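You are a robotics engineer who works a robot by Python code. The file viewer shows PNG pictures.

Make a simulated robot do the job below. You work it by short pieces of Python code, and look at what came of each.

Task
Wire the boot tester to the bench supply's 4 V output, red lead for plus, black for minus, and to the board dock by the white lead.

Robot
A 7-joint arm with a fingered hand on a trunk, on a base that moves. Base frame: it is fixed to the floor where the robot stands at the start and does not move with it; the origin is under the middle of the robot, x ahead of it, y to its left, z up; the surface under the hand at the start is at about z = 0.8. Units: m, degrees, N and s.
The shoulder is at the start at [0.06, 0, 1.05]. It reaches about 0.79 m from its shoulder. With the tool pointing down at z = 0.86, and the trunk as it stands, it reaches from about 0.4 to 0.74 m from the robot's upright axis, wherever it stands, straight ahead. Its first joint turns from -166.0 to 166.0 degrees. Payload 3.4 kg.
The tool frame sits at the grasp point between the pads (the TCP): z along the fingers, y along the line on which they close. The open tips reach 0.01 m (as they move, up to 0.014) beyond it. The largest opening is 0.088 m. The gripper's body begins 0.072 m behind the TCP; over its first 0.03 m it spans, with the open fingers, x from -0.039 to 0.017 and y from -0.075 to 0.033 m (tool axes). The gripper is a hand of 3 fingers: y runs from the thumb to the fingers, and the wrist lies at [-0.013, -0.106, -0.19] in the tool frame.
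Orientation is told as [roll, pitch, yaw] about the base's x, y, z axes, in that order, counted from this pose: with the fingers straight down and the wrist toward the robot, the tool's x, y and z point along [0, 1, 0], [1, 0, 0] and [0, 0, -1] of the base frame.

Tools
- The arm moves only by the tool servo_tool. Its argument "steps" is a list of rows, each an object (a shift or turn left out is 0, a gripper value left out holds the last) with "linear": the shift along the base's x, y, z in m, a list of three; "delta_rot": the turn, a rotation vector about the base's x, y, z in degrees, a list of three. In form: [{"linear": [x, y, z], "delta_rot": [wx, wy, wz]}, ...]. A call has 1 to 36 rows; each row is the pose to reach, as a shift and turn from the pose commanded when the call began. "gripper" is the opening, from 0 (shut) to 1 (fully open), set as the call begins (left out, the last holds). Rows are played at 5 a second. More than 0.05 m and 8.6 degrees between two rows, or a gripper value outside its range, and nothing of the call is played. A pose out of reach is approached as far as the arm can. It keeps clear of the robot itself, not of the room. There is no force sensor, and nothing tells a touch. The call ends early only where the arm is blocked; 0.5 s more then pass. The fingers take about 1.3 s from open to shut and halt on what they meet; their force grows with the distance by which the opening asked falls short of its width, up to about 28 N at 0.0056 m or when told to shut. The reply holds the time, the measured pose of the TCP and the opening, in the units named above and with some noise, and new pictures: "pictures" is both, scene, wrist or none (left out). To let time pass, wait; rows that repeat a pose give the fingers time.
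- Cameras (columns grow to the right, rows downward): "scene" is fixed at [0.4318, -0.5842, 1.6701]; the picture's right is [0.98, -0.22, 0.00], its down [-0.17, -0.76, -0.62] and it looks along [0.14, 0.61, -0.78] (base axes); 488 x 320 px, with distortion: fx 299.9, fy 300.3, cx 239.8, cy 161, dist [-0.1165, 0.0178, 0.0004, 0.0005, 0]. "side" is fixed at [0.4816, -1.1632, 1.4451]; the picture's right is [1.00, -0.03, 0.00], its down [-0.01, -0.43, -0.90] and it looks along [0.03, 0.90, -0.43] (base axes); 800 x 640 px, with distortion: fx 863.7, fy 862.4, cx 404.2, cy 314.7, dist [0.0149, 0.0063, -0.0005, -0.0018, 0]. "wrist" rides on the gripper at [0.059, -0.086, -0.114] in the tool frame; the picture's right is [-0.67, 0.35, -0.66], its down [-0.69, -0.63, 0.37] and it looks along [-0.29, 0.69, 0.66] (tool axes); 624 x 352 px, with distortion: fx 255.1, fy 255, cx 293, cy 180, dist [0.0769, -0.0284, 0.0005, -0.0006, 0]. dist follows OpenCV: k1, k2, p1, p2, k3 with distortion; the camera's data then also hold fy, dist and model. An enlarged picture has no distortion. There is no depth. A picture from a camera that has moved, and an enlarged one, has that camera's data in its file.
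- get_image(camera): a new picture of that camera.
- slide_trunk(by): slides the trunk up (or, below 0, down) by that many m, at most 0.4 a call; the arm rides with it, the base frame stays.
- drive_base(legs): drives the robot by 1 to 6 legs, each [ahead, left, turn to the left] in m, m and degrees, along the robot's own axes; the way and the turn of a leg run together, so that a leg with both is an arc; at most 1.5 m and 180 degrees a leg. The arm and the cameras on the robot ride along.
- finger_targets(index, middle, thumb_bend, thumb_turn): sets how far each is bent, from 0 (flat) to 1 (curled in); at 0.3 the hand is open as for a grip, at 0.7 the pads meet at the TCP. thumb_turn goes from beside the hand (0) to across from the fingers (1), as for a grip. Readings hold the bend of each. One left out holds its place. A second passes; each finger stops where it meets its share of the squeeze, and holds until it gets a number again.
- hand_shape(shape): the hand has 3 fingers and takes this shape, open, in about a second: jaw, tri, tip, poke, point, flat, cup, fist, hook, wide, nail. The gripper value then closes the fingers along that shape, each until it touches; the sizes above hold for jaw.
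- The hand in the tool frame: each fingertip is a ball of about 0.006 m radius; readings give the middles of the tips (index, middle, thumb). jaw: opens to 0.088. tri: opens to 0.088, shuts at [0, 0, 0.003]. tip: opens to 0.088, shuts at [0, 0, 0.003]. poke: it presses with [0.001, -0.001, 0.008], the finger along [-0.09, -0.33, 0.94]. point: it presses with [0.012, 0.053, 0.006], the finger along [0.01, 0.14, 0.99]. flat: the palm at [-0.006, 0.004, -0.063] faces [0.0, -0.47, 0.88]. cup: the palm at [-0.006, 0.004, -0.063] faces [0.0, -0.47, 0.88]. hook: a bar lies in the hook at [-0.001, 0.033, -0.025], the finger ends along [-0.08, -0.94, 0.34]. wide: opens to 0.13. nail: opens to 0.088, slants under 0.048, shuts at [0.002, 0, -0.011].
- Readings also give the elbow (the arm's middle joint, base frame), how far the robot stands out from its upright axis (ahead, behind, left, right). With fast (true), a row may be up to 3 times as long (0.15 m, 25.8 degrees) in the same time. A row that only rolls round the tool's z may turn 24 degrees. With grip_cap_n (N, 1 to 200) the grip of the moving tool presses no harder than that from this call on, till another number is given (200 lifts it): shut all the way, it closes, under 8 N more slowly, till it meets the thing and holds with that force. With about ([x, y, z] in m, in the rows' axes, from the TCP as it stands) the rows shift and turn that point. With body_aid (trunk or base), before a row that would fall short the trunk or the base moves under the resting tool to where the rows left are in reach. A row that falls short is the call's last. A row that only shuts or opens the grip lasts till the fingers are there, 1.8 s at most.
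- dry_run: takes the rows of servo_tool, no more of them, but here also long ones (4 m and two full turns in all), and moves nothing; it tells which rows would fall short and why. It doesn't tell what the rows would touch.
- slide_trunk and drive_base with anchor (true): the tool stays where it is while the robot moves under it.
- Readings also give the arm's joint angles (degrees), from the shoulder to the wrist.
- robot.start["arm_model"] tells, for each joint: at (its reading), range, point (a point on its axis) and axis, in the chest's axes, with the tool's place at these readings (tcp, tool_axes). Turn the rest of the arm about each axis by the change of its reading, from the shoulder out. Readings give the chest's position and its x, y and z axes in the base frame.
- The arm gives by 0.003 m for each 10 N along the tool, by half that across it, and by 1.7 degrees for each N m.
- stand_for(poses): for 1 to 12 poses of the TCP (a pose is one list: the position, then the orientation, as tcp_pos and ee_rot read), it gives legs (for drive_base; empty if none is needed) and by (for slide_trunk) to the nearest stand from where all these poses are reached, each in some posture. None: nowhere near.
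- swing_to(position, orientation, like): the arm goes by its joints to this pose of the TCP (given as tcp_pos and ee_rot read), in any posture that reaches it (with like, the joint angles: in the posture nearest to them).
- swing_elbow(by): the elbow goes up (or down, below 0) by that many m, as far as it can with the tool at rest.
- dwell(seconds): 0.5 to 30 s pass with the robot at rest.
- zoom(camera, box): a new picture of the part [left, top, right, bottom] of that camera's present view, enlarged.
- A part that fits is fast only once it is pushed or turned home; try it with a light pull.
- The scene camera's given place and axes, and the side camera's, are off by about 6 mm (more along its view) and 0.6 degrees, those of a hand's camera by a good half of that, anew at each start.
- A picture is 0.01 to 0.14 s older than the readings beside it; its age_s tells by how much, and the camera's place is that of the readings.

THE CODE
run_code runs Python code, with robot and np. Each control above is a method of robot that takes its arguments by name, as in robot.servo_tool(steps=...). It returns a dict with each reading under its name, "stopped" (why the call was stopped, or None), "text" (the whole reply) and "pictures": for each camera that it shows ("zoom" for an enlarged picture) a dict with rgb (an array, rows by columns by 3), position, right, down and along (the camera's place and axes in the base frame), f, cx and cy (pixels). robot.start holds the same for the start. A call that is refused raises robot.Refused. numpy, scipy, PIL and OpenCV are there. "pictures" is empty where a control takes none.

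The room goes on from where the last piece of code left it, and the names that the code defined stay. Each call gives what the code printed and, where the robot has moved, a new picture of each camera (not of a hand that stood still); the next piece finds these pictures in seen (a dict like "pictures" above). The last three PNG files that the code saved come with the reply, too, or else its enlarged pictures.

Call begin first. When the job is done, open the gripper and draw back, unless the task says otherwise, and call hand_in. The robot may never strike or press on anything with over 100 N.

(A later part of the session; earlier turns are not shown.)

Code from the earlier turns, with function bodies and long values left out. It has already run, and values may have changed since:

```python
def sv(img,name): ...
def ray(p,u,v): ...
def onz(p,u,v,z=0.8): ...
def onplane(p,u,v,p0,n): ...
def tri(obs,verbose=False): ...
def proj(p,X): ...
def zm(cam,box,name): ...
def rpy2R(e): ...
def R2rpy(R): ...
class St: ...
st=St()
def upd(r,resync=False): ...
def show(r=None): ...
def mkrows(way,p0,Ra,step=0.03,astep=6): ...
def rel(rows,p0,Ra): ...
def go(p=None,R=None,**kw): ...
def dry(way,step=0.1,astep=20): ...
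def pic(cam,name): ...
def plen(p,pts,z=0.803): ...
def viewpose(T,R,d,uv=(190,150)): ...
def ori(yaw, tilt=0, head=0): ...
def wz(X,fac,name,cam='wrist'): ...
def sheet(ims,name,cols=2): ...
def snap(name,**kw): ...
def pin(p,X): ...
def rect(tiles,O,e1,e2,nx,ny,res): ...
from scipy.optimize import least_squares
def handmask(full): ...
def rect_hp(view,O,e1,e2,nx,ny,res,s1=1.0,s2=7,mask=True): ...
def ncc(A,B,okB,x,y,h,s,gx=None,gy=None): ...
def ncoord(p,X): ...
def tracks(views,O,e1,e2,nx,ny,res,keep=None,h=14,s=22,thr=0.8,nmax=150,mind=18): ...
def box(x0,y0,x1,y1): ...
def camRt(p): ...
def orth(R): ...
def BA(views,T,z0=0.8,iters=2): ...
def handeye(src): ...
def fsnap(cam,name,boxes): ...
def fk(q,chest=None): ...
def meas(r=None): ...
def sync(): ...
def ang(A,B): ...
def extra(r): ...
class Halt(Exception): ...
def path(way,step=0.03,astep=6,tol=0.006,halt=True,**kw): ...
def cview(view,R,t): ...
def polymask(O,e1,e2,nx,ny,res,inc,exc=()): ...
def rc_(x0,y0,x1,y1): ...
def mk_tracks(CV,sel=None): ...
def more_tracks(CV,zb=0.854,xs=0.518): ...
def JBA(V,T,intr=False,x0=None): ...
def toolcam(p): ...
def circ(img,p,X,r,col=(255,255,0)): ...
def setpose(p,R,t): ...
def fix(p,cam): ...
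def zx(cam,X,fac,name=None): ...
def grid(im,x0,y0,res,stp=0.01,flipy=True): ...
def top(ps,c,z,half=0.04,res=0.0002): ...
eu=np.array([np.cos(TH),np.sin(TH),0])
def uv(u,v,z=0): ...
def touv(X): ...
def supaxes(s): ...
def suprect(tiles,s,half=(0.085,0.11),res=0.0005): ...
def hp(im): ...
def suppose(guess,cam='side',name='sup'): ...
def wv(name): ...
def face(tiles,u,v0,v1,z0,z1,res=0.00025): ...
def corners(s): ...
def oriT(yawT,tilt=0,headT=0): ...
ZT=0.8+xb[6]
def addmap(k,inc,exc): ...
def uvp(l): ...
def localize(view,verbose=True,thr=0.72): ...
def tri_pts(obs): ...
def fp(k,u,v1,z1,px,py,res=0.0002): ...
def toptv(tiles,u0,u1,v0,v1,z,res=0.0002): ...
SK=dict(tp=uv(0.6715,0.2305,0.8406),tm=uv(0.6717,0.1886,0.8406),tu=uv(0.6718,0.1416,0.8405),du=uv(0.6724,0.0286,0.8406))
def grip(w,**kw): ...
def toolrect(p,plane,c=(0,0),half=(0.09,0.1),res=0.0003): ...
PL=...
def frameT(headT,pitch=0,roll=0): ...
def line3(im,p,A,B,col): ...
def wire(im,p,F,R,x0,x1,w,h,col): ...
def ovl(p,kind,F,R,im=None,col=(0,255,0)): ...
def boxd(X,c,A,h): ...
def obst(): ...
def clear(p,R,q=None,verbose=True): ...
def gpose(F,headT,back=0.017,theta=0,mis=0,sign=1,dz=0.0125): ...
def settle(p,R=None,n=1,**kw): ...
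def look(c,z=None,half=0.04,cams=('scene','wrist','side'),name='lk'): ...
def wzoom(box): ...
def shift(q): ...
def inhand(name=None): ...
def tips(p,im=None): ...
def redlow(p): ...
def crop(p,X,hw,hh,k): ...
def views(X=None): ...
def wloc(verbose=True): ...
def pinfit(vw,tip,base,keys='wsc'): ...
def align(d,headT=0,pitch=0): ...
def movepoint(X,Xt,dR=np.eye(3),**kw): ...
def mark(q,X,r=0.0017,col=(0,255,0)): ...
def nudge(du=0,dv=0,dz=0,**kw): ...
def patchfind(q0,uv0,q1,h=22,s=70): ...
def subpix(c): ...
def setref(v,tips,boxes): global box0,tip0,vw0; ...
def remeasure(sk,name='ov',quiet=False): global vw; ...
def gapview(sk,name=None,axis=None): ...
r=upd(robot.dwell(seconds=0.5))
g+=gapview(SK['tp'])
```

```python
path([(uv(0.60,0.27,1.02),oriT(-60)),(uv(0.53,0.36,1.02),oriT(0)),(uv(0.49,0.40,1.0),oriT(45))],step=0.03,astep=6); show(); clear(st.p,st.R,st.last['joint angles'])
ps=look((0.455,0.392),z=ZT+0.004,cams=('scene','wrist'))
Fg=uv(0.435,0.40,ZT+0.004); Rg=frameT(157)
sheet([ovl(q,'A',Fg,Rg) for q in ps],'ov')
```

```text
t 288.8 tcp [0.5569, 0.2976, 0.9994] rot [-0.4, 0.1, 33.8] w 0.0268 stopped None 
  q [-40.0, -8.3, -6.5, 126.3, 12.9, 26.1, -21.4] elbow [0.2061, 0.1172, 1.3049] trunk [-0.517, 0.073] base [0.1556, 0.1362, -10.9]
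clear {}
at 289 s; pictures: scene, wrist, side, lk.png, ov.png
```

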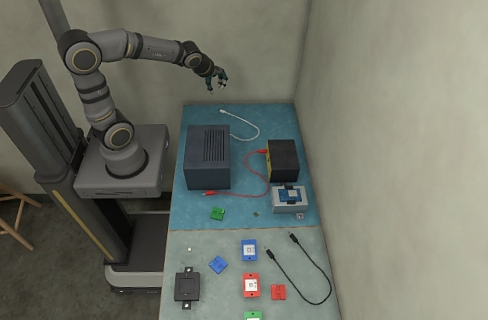

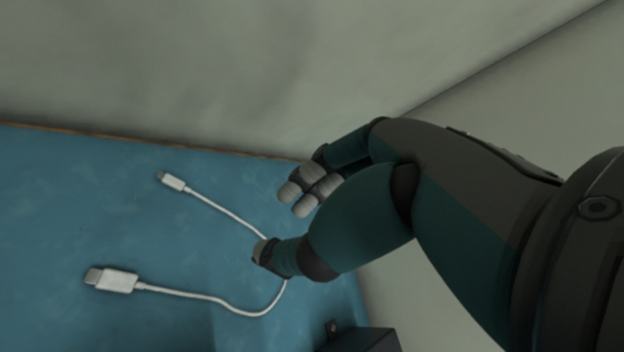

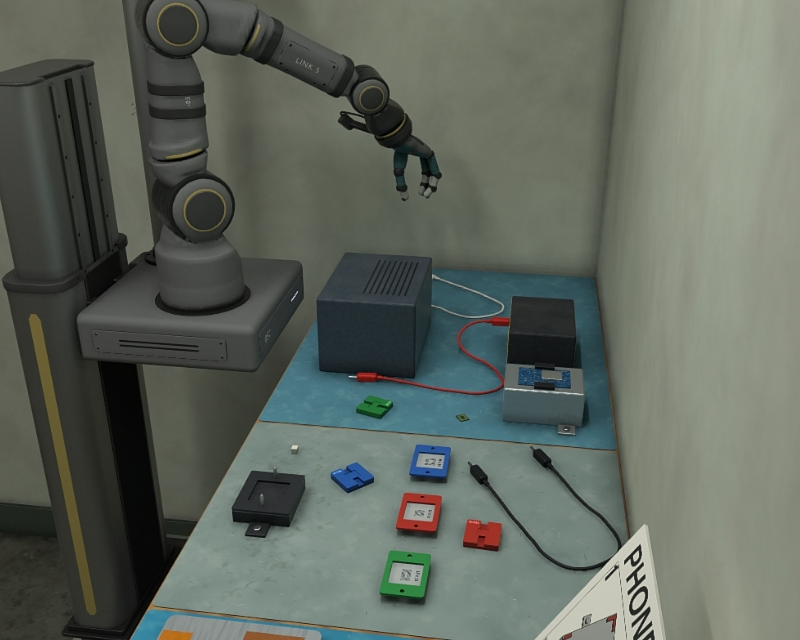

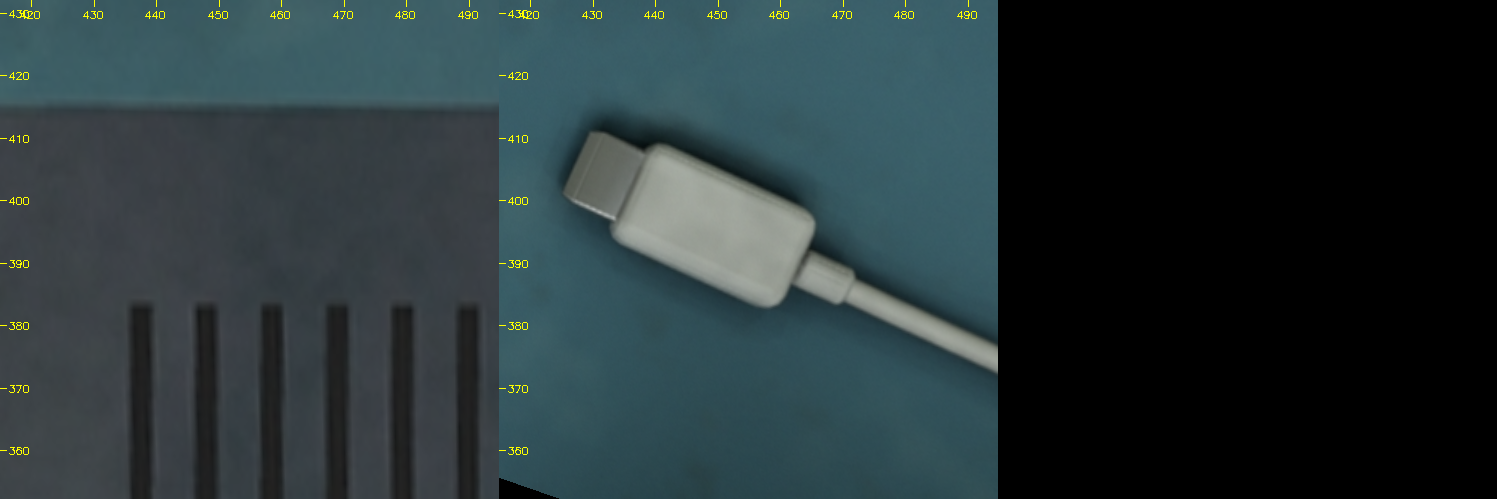

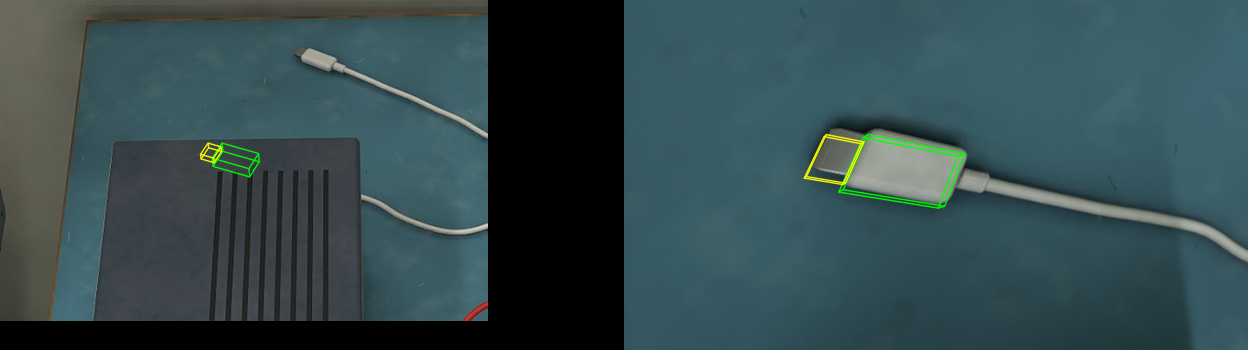

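```python
r=upd(robot.hand_shape(shape='nail')); r=grip(0.027); r=upd(robot.dwell(seconds=0.5)); print(r['gripper_width'],r['fingertips'],r['bend'])
FA=uv(0.4365,0.402,ZT+0.004)
p,R=gpose(FA,155,back=0.019,theta=0,dz=0.004); clear(p,R)
dry([(p+[0,0,0.1],R),(p,R)])
go(p+[0,0,0.10],R); show(); clear(st.p,st.R,st.last['joint angles'])
print(settle(p+[0,0,0.02],step=0.015)); show(); clear(st.p,st.R,st.last['joint angles'])
q=zx('wrist',FA,4); sv(tips(q,ovl(q,'A',FA,frameT(155))),'a.png')
```

```text
0.028 [[0.0017, 0.0196, -0.0111], [-0.0081, -0.0037, -0.0392], [0.001, -0.0205, -0.012]] [0.69, 0.93, 0.5, 1.0]
clear {'sup': (0.004, 'h8')}
every row is in reach
fingertips at the last pose, as now bent (base frame): [[0.529, 0.316, 0.813], [0.524, 0.292, 0.841], [0.507, 0.283, 0.814]]
t 293.7 tcp [0.5171, 0.3006, 0.9026] rot [0.1, 0.0, 53.7] w 0.0281 stopped None 
  q [-48.4, 0.9, -19.1, 137.7, 66.1, 22.8, -93.4] elbow [0.2449, 0.1377, 1.3031] trunk [-0.517, 0.073] base [0.1556, 0.1362, -10.9]
clear {'sup': (0.071, 'h4')}
[0.0011 0.0006 0.0002]
t 296.1 tcp [0.5217, 0.3008, 0.8228] rot [0.2, 0.0, 53.7] w 0.0281 stopped None 
  q [-45.4, 18.5, -16.6, 137.7, 107.4, 26.0, -135.3] elbow [0.3122, 0.1757, 1.2797] trunk [-0.517, 0.073] base [0.1556, 0.1362, -10.9]
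clear {'sup': (0.013, 'h8')}
at 296 s; pictures: scene, wrist, side, a.png
```

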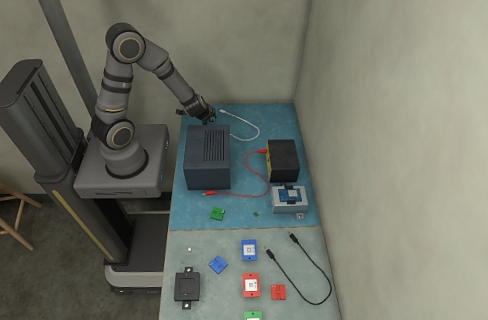

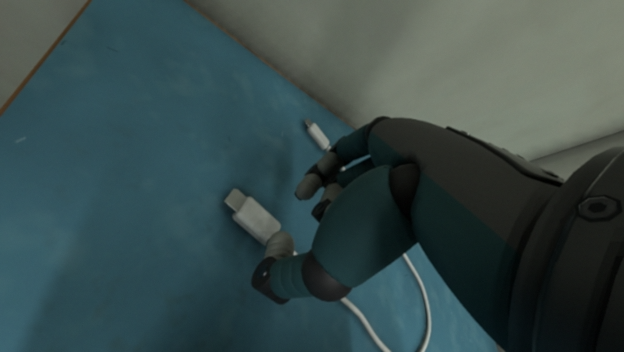

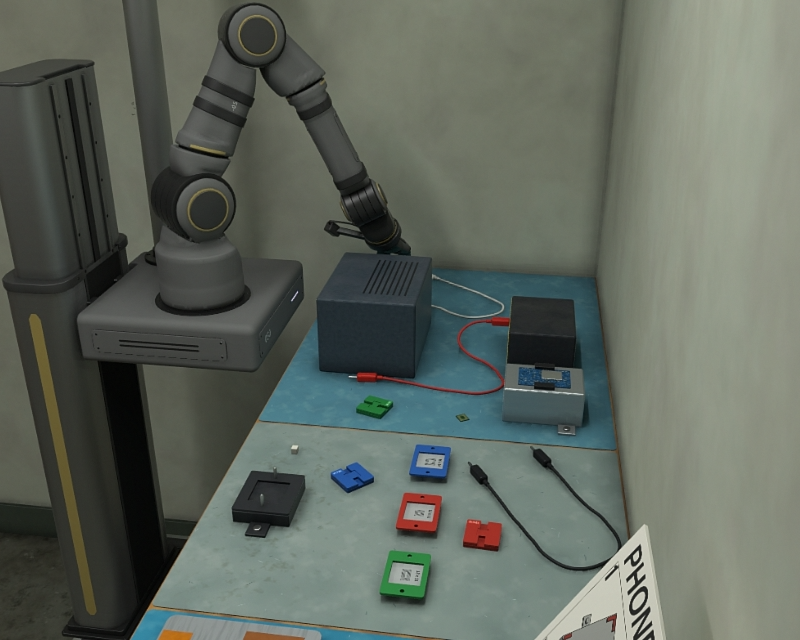

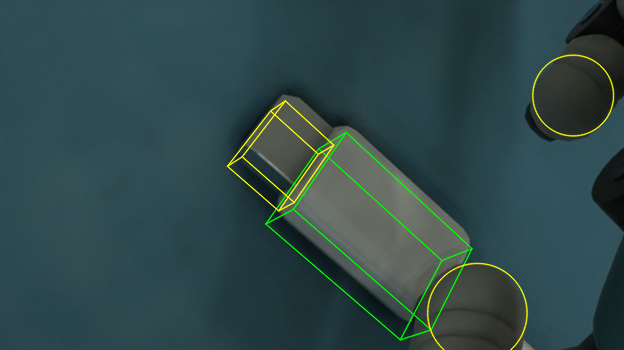

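```python
go(st.p+[0,0,0.025]); r=upd(robot.hand_shape(shape='jaw')); r=grip(0.032); r=upd(robot.dwell(seconds=0.5)); print(r['fingertips'])
FA=uv(0.4368,0.4025,ZT+0.0045)
p,R=gpose(FA,155,back=0.0155,theta=0,mis=-3,dz=0.0118); p=p+0.002*R[:,1]; clear(p,R)
print(settle(p+[0,0,0.012],R,step=0.01)); print(settle(p,step=0.004)); show(); clear(*meas(),st.last['joint angles'])
print(touv(st.p),touv(meas()[0]))
q=zx('wrist',FA,4); sv(tips(q,ovl(q,'A',FA,frameT(155))),'a.png'); zx('scene',uv(0.43,0.33,0.93),5,'b')
```

```text
[[0.0057, 0.0218, 0.0033], [-0.0091, 0.0213, 0.0028], [-0.0007, -0.0219, 0.0016]]
clear {'sup': (0.01, 'h8')}
[-0.0006  0.0007  0.0004]
[ 0.     -0.0002  0.0004]
t 304.5 tcp [0.5194, 0.304, 0.8108] rot [0.1, 0.0, 51.0] w 0.0325 stopped None 
  q [-47.0, 21.2, -16.2, 137.9, 117.7, 25.6, -141.5] elbow [0.316, 0.1851, 1.2742] trunk [-0.517, 0.073] base [0.1556, 0.1362, -10.9]
clear {'sup': (0.01, 'h8')}
[0.4529 0.3984 0.8105] [0.4519 0.3975 0.8108]
at 305 s; pictures: scene, wrist, side, a.png, b.png
```

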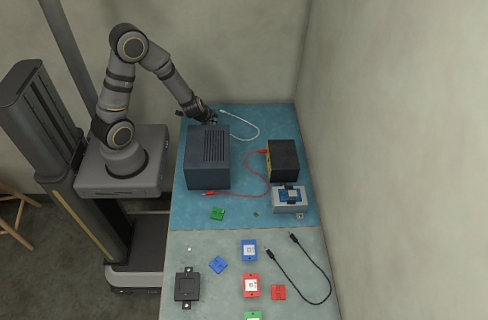

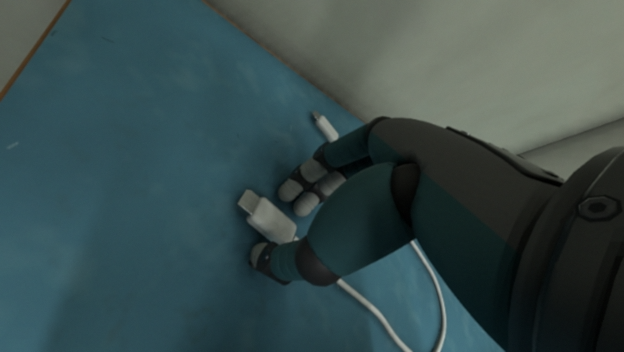

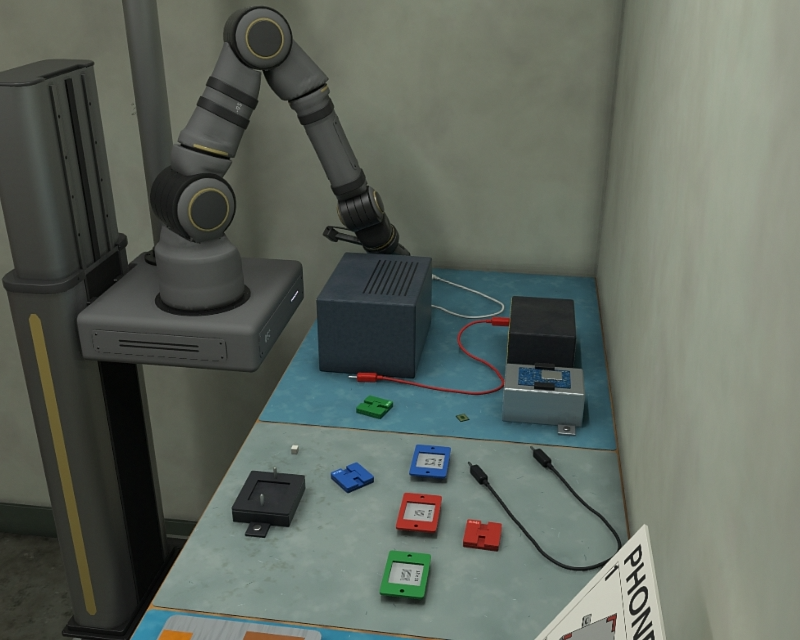

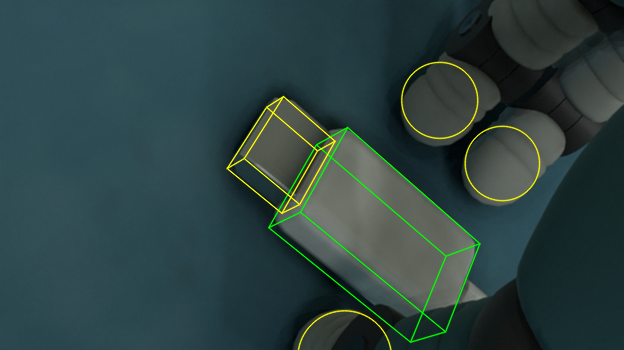

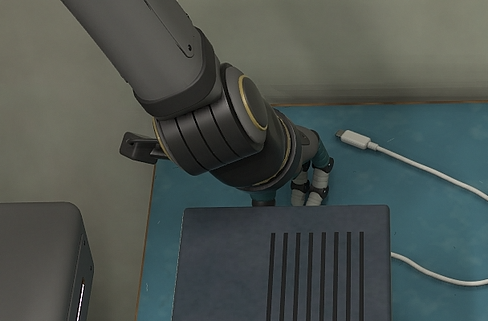

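```python
r=nudge(0,0,-1.5); print(r['tcp_pos'])
r=grip(0.0,grip_cap_n=6); r=upd(robot.dwell(seconds=1.5)); print(r['tcp_pos'],r['gripper_width'],r['fingertips']); h0=inhand(); i0=tips(h0)
go(st.p+[0,0,0.014],step=0.004); r=upd(robot.dwell(seconds=1)); print(r['tcp_pos'],r['gripper_width'],r['fingertips']); h1=inhand(); i1=tips(h1)
sheet([i0,i1],'ov')
```

```text
[0.5194, 0.3037, 0.8109]
[0.5191, 0.3022, 0.81] 0.0099 [[0.0044, 0.0062, 0.0026], [-0.0086, 0.0061, 0.0031], [0.0003, -0.0203, 0.0029]]
[0.5195, 0.3026, 0.8233] 0.0091 [[0.0054, 0.0071, 0.0038], [-0.0099, 0.0069, 0.004], [0.0, -0.0185, 0.0031]]
at 311 s; pictures: scene, wrist, side, ov.png
```

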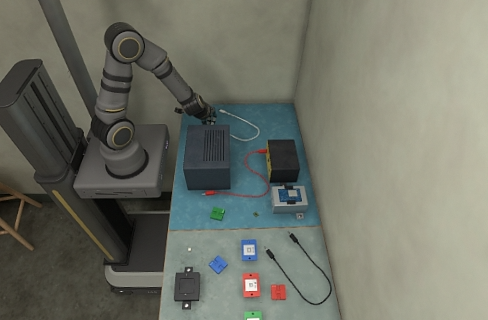

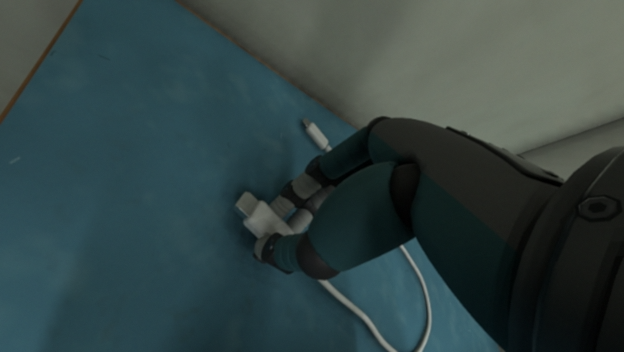

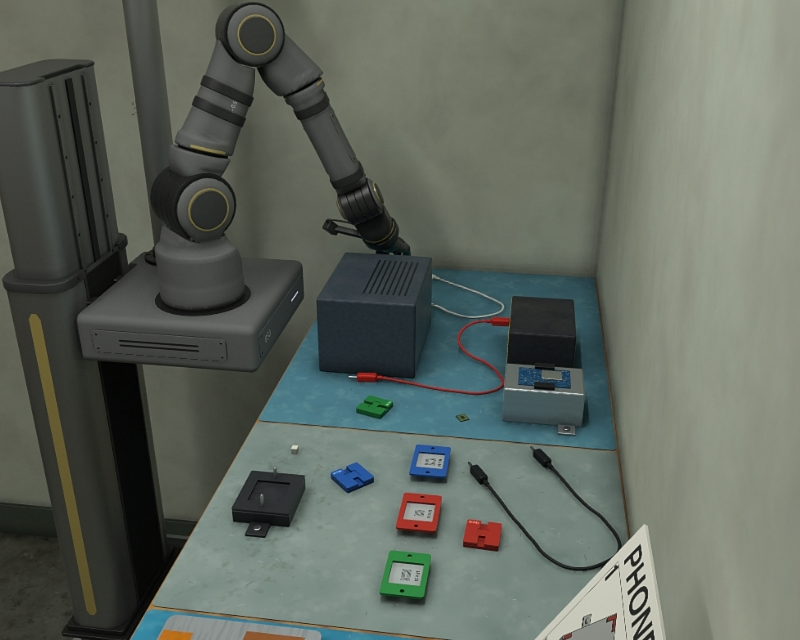

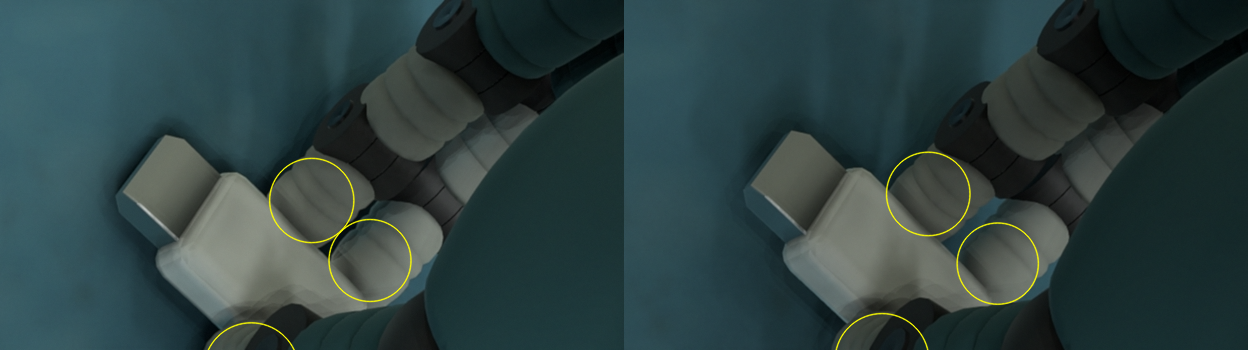

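```python
go(st.p+[0,0,0.06],step=0.008); r=upd(robot.dwell(seconds=2)); print(r['gripper_width'],r['fingertips']); h2=inhand()
path([(uv(0.50,0.40,0.95),oriT(45)),(uv(0.58,0.37,1.0),oriT(0))],step=0.012,astep=4); r=upd(robot.dwell(seconds=1)); print(r['gripper_width'],r['fingertips']); h3=inhand(); show()
s=zx('side',st.p,6)
sheet([h1['rgb'],h2['rgb'],h3['rgb'],s['rgb'][150:500,90:714]],'ov')
```

```text
0.0072 [[0.0052, 0.0058, 0.004], [-0.0086, 0.0072, 0.0044], [-0.0003, -0.0191, 0.0032]]
0.0082 [[0.0049, 0.0072, 0.004], [-0.0086, 0.0072, 0.0044], [0.0013, -0.0184, 0.0033]]
t 320.5 tcp [0.6377, 0.2496, 0.9988] rot [0.0, 0.0, -11.0] w 0.0082 stopped None 
  q [-47.0, 5.2, -13.7, 112.0, -32.6, 35.6, 56.0] elbow [0.2607, 0.1478, 1.2994] trunk [-0.517, 0.073] base [0.1556, 0.1362, -10.9]
at 321 s; pictures: scene, wrist, side, ov.png
```

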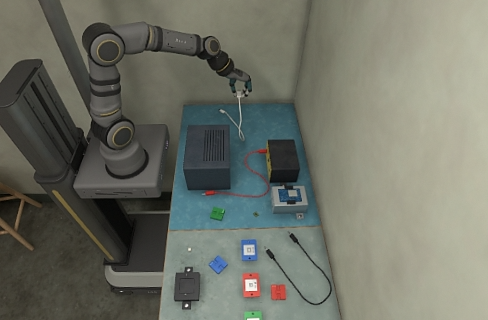

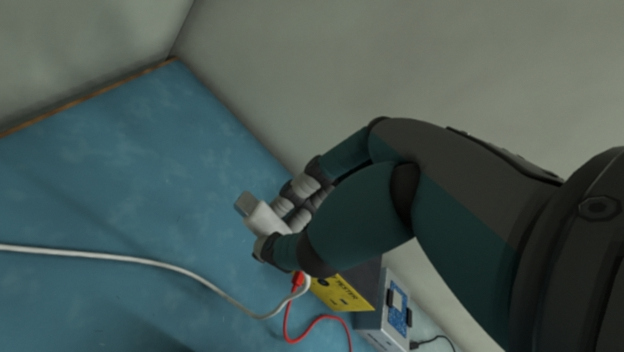

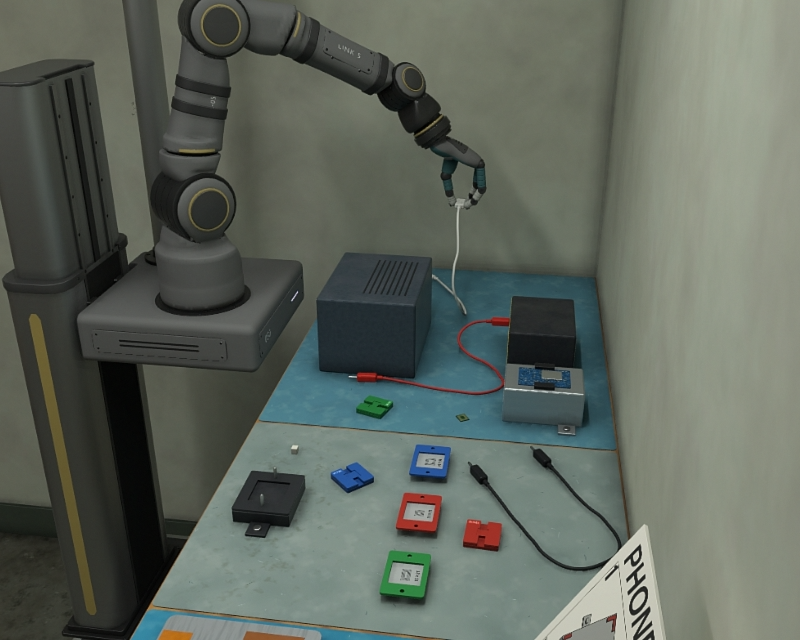

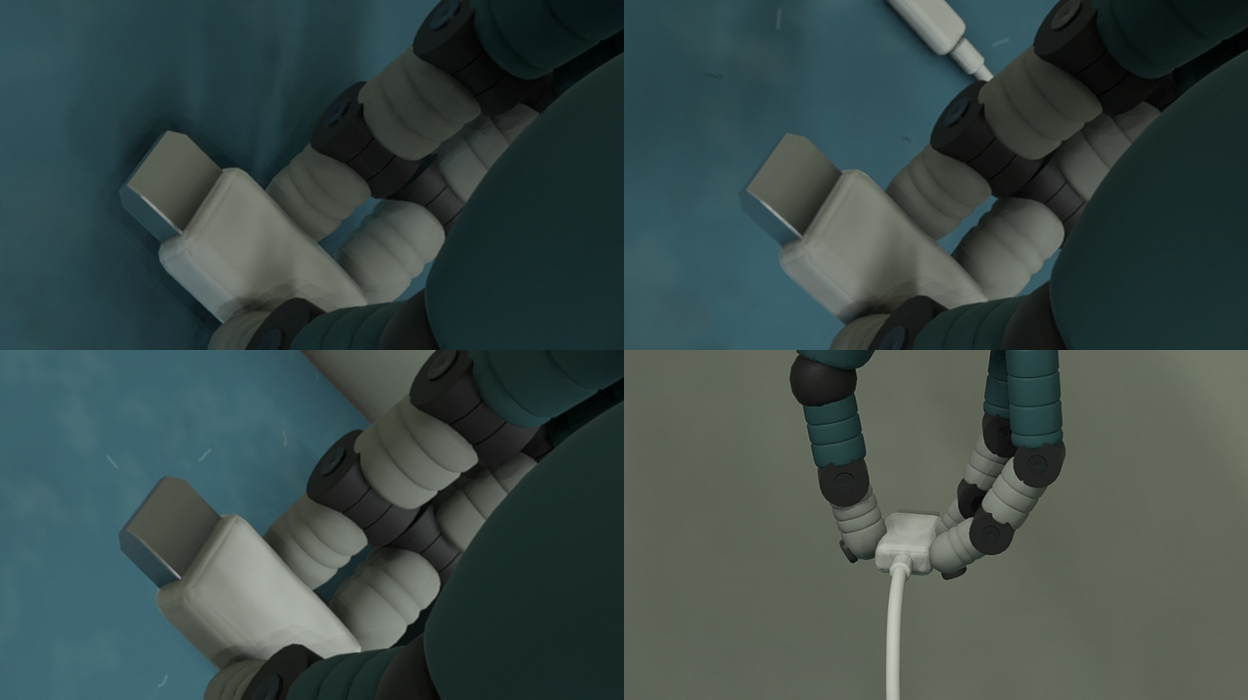

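```python
path([(uv(0.62,0.30,1.03),oriT(-45,2,0)),(uv(0.635,0.20,1.0),oriT(-90,4,0)),(uv(0.63,0.14,0.94),None)],step=0.012,astep=4); r=upd(robot.dwell(seconds=1)); print(r['gripper_width'],r['fingertips']); show()
zx('scene',uv(0.6,0.28,0.83),2.8,'a'); zx('side',uv(0.6,0.25,0.86),3,'b')
```

```text
0.0086 [[0.0053, 0.0066, 0.0034], [-0.0094, 0.0068, 0.0032], [-0.0001, -0.0183, 0.0024]]
t 328.8 tcp [0.6448, 0.0145, 0.9378] rot [3.8, 0.1, -101.3] w 0.0086 stopped None 
  q [-35.8, 30.1, -31.1, 94.8, -24.8, 63.3, 111.7] elbow [0.3594, 0.1703, 1.2567] trunk [-0.517, 0.073] base [0.1556, 0.1362, -10.9]
at 329 s; pictures: scene, wrist, side, a.png, b.png
```

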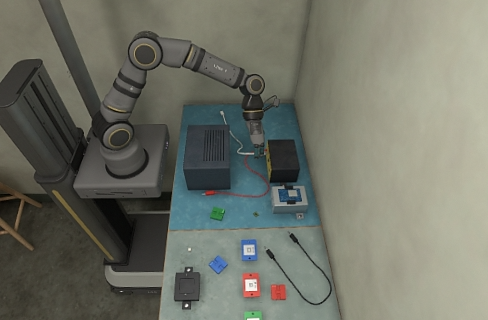

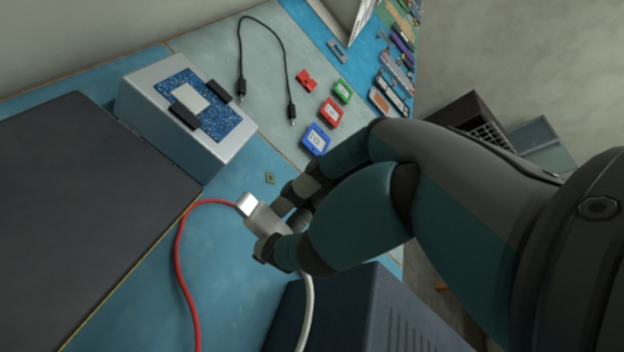

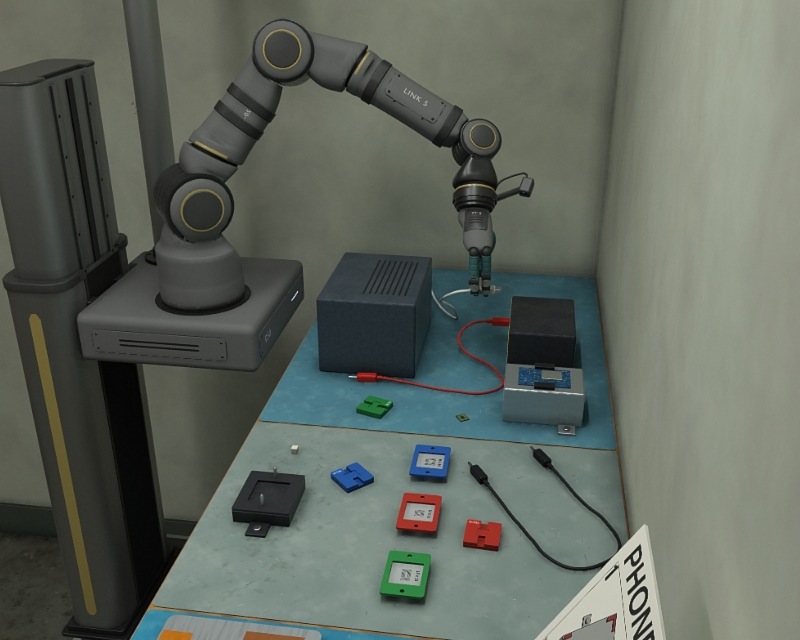

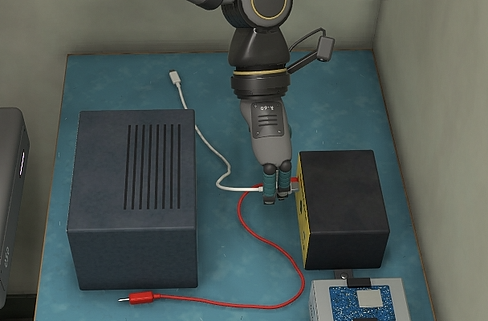

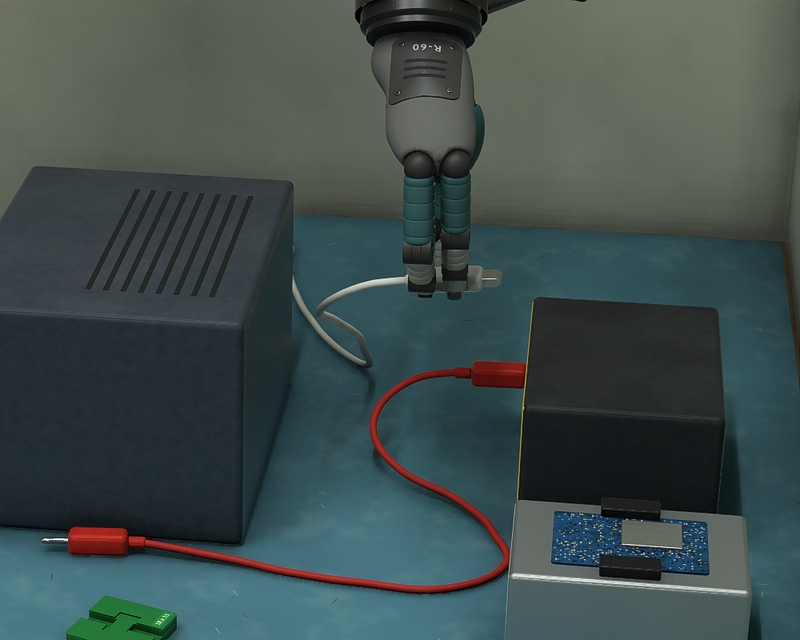

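```python
go(uv(0.628,0.138,0.86),step=0.01); r=upd(robot.dwell(seconds=1)); print(r['gripper_width'],r['fingertips']); show(); clear(st.p,st.R,r['joint angles'])
def views(X=None):
    X=meas()[0]+meas()[1]@VOFF if X is None else X
    return dict(w=crop(zx('wrist',X,5),X,240,160,1.25),s=crop(zx('side',X,6),X,100,66,3),c=crop(zx('scene',X,6),X,60,40,5))
VOFF=np.array([0.014,-0.005,0.005])
vw=views(); Rc,tc=wloc(); vw['w']=setpose(vw['w'],Rc,tc)
t,R=meas(); Fh=t+R@np.array([0.0155,-0.0055,0.006]); Rh=frameT(0,4,0)
sheet([vw[k]['rgb'] for k in 'wsc']+[ovl(vw[k],'A',Fh,Rh) for k in 'wsc'],'ov',cols=3)
```

```text
0.0076 [[0.0034, 0.0067, 0.0043], [-0.0103, 0.0074, 0.0027], [-0.0001, -0.0183, 0.003]]
t 332.2 tcp [0.6426, 0.0137, 0.8586] rot [3.8, 0.1, -101.3] w 0.0076 stopped None 
  q [-34.7, 39.4, -29.7, 98.0, -23.5, 52.9, 117.3] elbow [0.3912, 0.1834, 1.2273] trunk [-0.517, 0.073] base [0.1556, 0.1362, -10.9]
clear {'sup': (0.056, 'h7'), 'tes': (0.035, 'h0'), 'dock': (0.054, 'h0')}
loc n 18 in 14 rot [-0.02  0.    0.04] t [ 0.06 -0.46  0.03]
at 332 s; pictures: scene, wrist, side, ov.png
```

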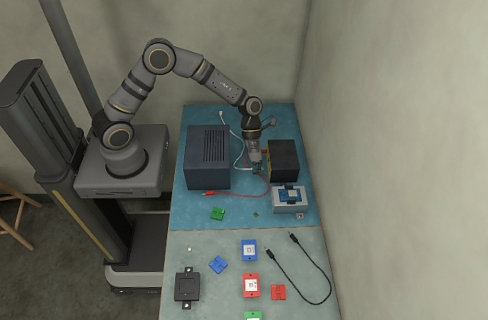

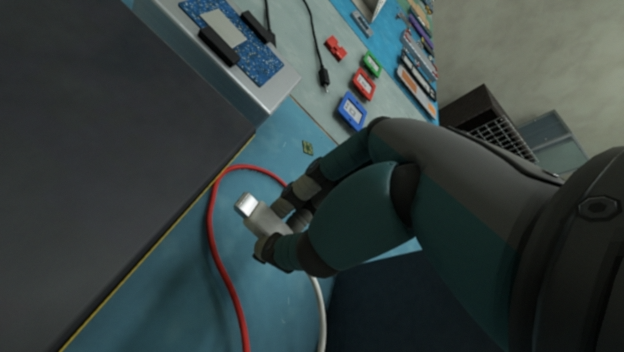

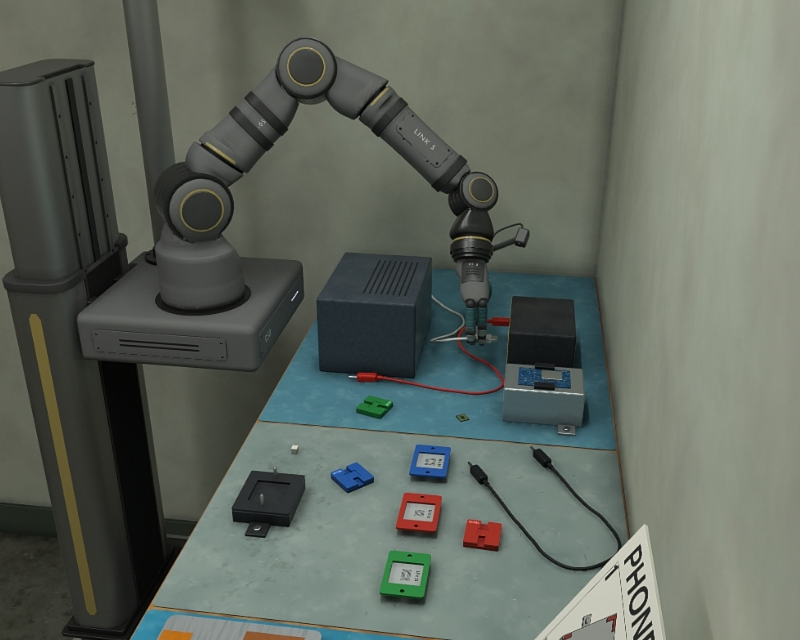

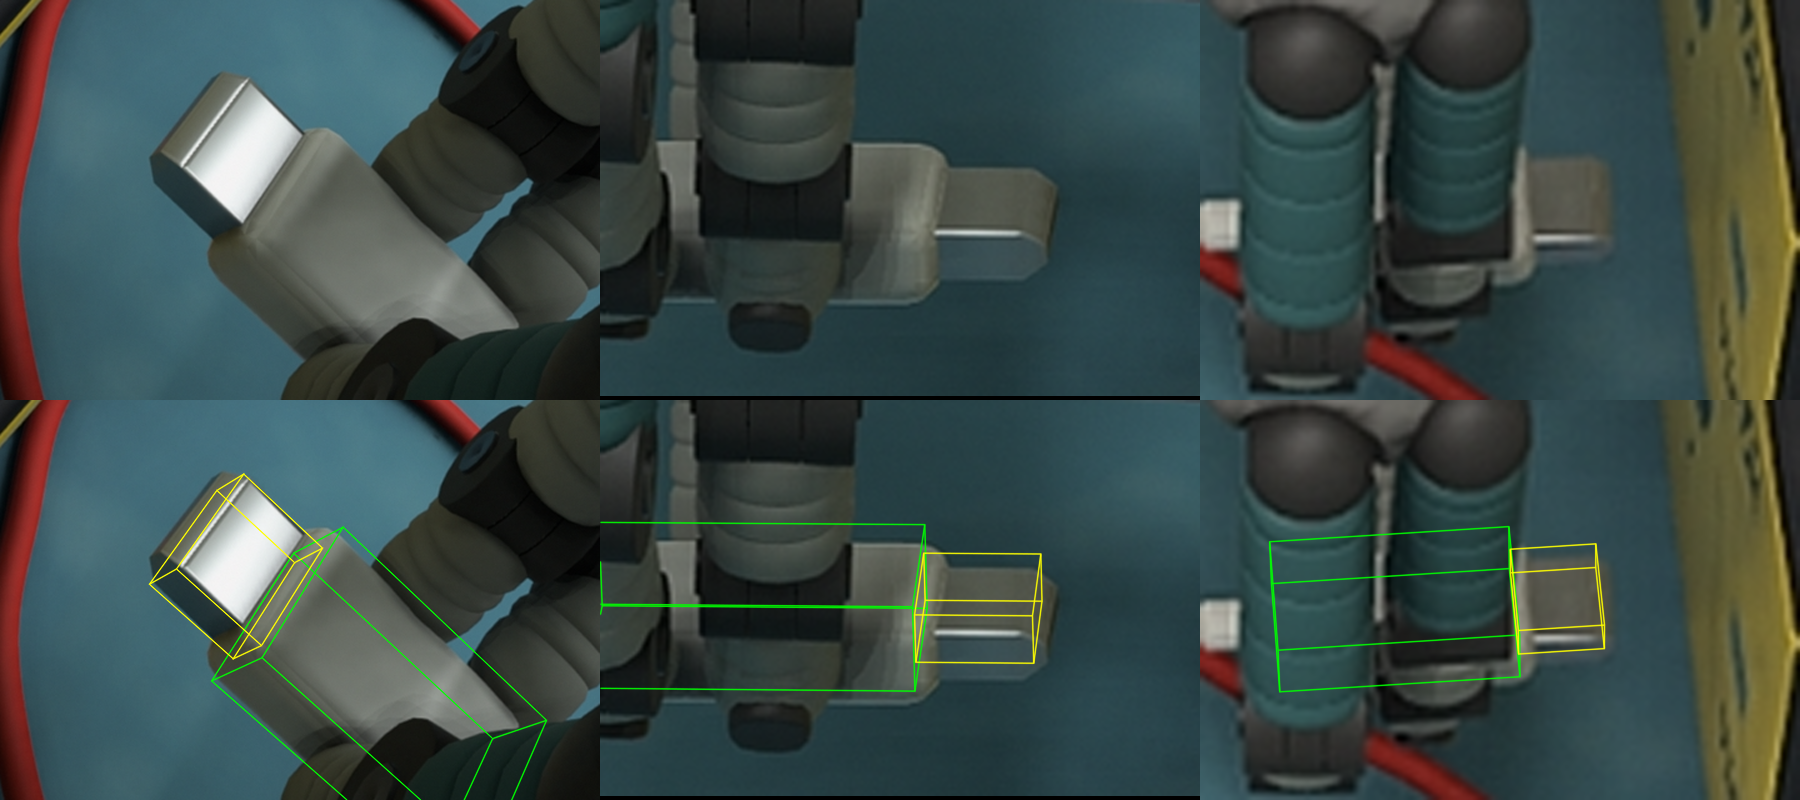

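```python
def shellfit(vw,obs,F0,dims0,w=dict(w=1,s=1,c=0.6),fixd=False):
    "obs: (cam, (front?0/1, side +1 left/-1 right, top +1/-1), pixel)"
    def model(x):
        F=F0+x[:3]*1e-3; R=frameT(*x[3:6]); d=(np.array(dims0)+x[6:9]*1e-3)
        return F,R,d
    def res(x):
        F,R,d=model(x); o=[]
        for k,(a,b,c),px in obs:
            X=F+R@np.array([a*d[0],b*d[1]/2,c*d[2]/2]); z=(X-vw[k]['position'])@vw[k]['along']
            o+=list((proj(vw[k],X)[0]-px)*z/vw[k]['f']*1e3*w[k])
        return np.r_[o,x[6:9]*(10 if fixd else 0.05)]
    s=least_squares(res,np.zeros(9)); F,R,d=model(s.x)
    print('F',touv(F),'head,pitch,roll',s.x[3:6].round(1),'dims',(d*1e3).round(2),'rms',np.sqrt((s.fun**2).mean()).round(2))
    return F,R,d
obs=[('w',(1,-1,1),(249,79)),('w',(1,1,1),(182,166)),('w',(0,1,1),(243,222)),('w',(0,-1,1),(304,132)),
('s',(0,-1,1),(334,233)),('s',(1,-1,1),(421,234)),('s',(0,1,1),(347,168)),('s',(1,1,1),(431,169)),('s',(0,-1,-1),(338,279)),('s',(1,-1,-1),(424,280)),
('c',(0,-1,1),(333,239)),('c',(1,-1,1),(396,238)),('c',(0,1,1),(330,158)),('c',(1,1,1),(392,157))]
Fh,Rh,dA=shellfit(vw,obs,Fh,(0.008,0.012,0.0045))
PL['A'].update(w=dA[1],h=dA[2],l=0.010)
t,R=meas(); print(R.T@(Fh-t))
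sheet([ovl(vw[k],'A',Fh,Rh) for k in 'wsc'],'ov',cols=3)
```

```text
F [0.6461 0.1407 0.8527] head,pitch,roll [-1.6  4.5  1.9] dims [ 7.26 11.75  4.5 ] rms 0.07
[ 0.0175 -0.0047  0.0071]
at 332 s; pictures: ov.png
```

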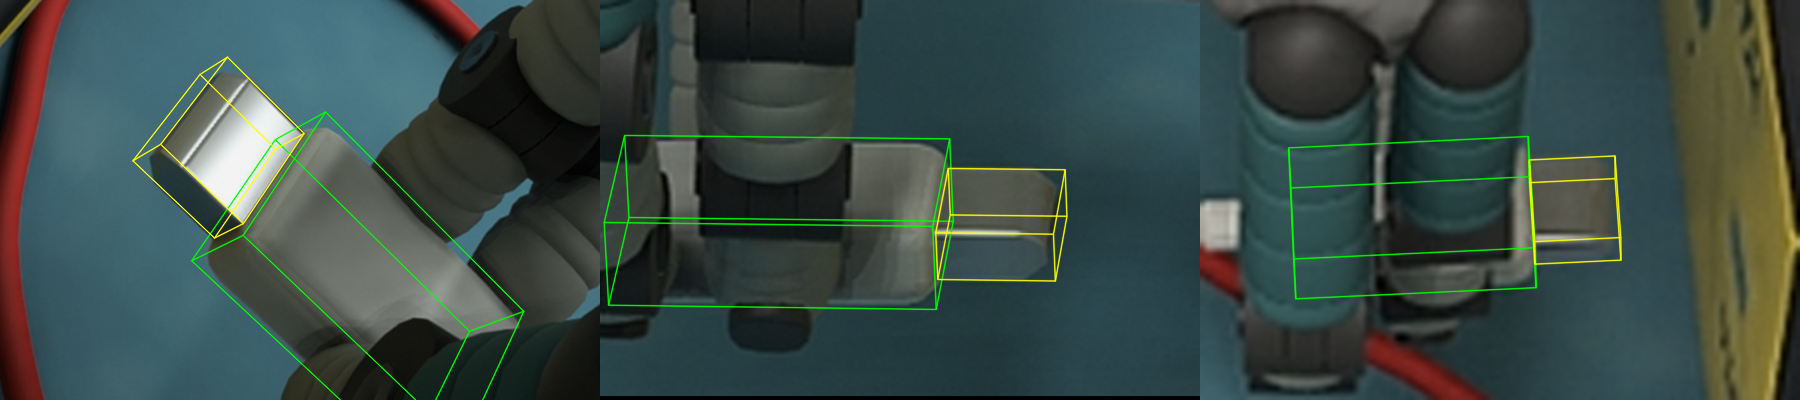

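```python
PL['A']['l']=0.0092
def slot(q,sk,w,h,im):
    wire(im,q,sk,frameT(0.25),0,0,w,h,(255,0,255)); return im
dR=frameT(0.25,0.5,0)@Rh.T
t,R=meas(); F_T=R.T@(Fh-t); R_T=R.T@Rh
movepoint(Fh,SK['tu']-(0.0092+0.004)*eu,dR,step=0.006,astep=2); r=upd(robot.dwell(seconds=1)); print(r['gripper_width'],r['fingertips']); show(); clear(st.p,st.R,r['joint angles'])
vw=views(); t,R=meas(); Fh=t+R@F_T; Rh=R@R_T; print(touv(Fh)-touv(SK['tu']))
sheet([vw[k]['rgb'] for k in 'wsc']+[slot(vw[k],SK['tu'],0.0125,0.005,ovl(vw[k],'A',Fh,Rh)) for k in 'wsc'],'ov',cols=3)
```

```text
0.0068 [[0.0056, 0.0058, 0.0033], [-0.0103, 0.0068, 0.0042], [-0.001, -0.0188, 0.003]]
t 334.4 tcp [0.6551, 0.0134, 0.8478] rot [0.0, -1.8, -99.3] w 0.0068 stopped None 
  q [-32.3, 44.8, -27.9, 90.9, -22.7, 56.7, 113.0] elbow [0.407, 0.178, 1.2089] trunk [-0.517, 0.073] base [0.1556, 0.1362, -10.9]
clear {'sup': (0.069, 'h8'), 'tes': (0.019, 'h0'), 'dock': (0.042, 'h0')}
[-0.0139  0.0015  0.    ]
at 334 s; pictures: scene, wrist, side, ov.png
```

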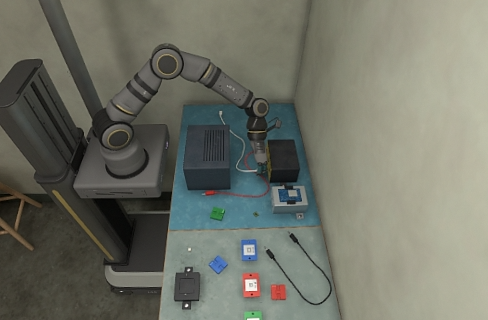

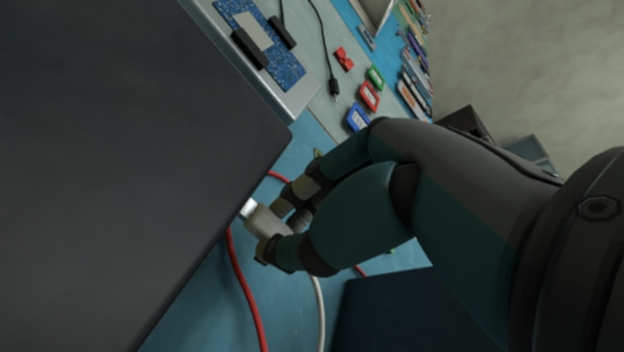

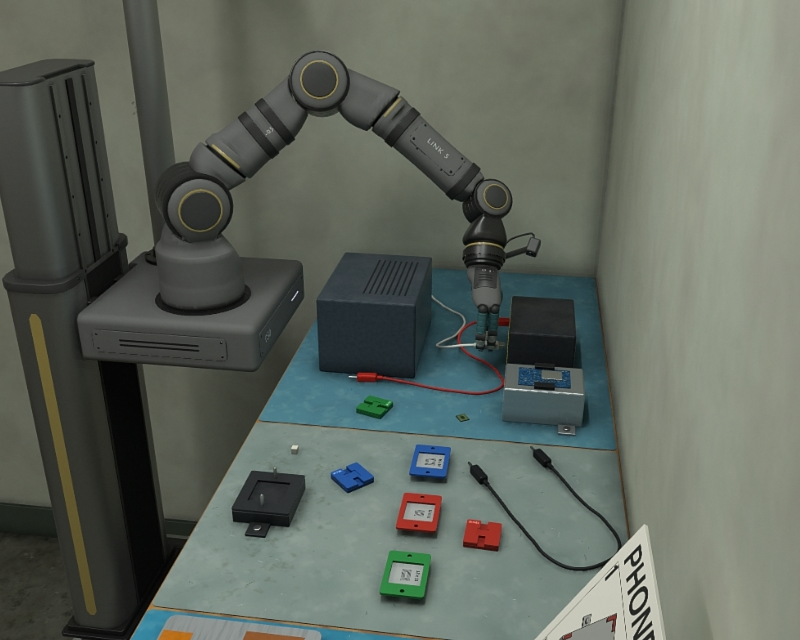

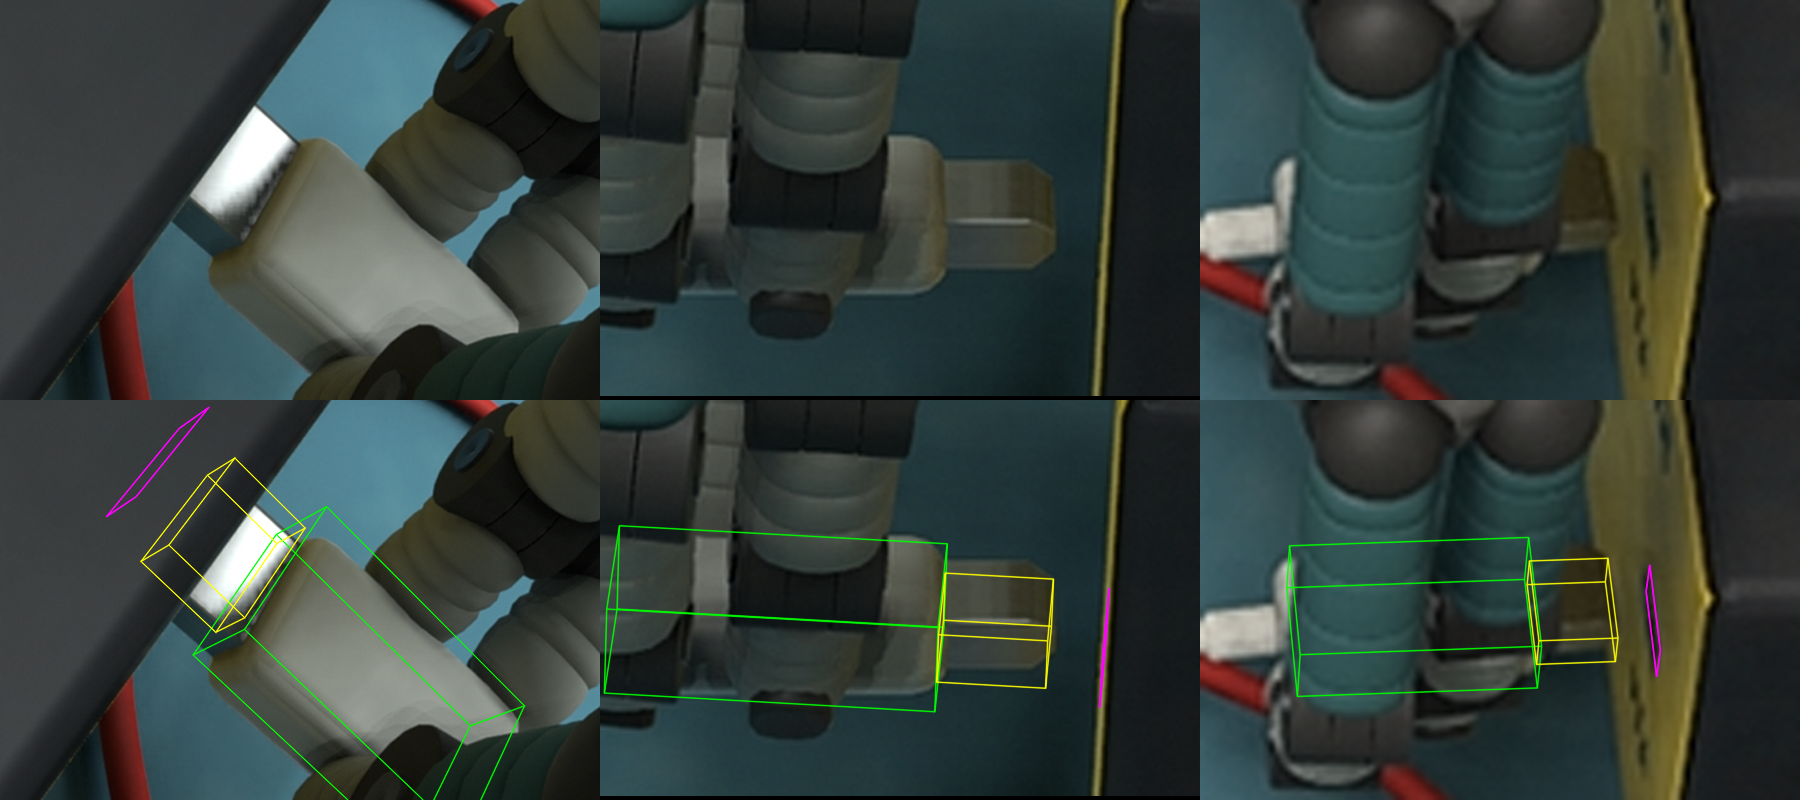

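```python
obs=[('w',(0,1,1),(240,237)),('w',(0,-1,1),(298,145)),
('s',(0,-1,1),(345,223)),('s',(1,-1,1),(430,221)),('s',(0,1,1),(344,161)),('s',(1,1,1),(428,161)),('s',(0,-1,-1),(344,268)),('s',(1,-1,-1),(431,267)),
('c',(1,-1,1),(402,221)),('c',(1,1,1),(390,146)),('c',(1,-1,-1),(402,245))]
Fh,Rh,_=shellfit(vw,obs,Fh,dA,fixd=True)
print('tip',(touv(Fh+0.0092*Rh[:,0])-touv(SK['tu']))*1e3)
sheet([slot(vw[k],SK['tu'],0.0125,0.005,ovl(vw[k],'A',Fh,Rh)) for k in 'wsc'],'ov',cols=3)
```

```text
F [0.658  0.145  0.8407] head,pitch,roll [ 2.9  3.9 -0.8] dims [ 7.26 11.75  4.5 ] rms 0.19
tip [-4.6628  3.8888  0.8362]
at 334 s; pictures: ov.png
```

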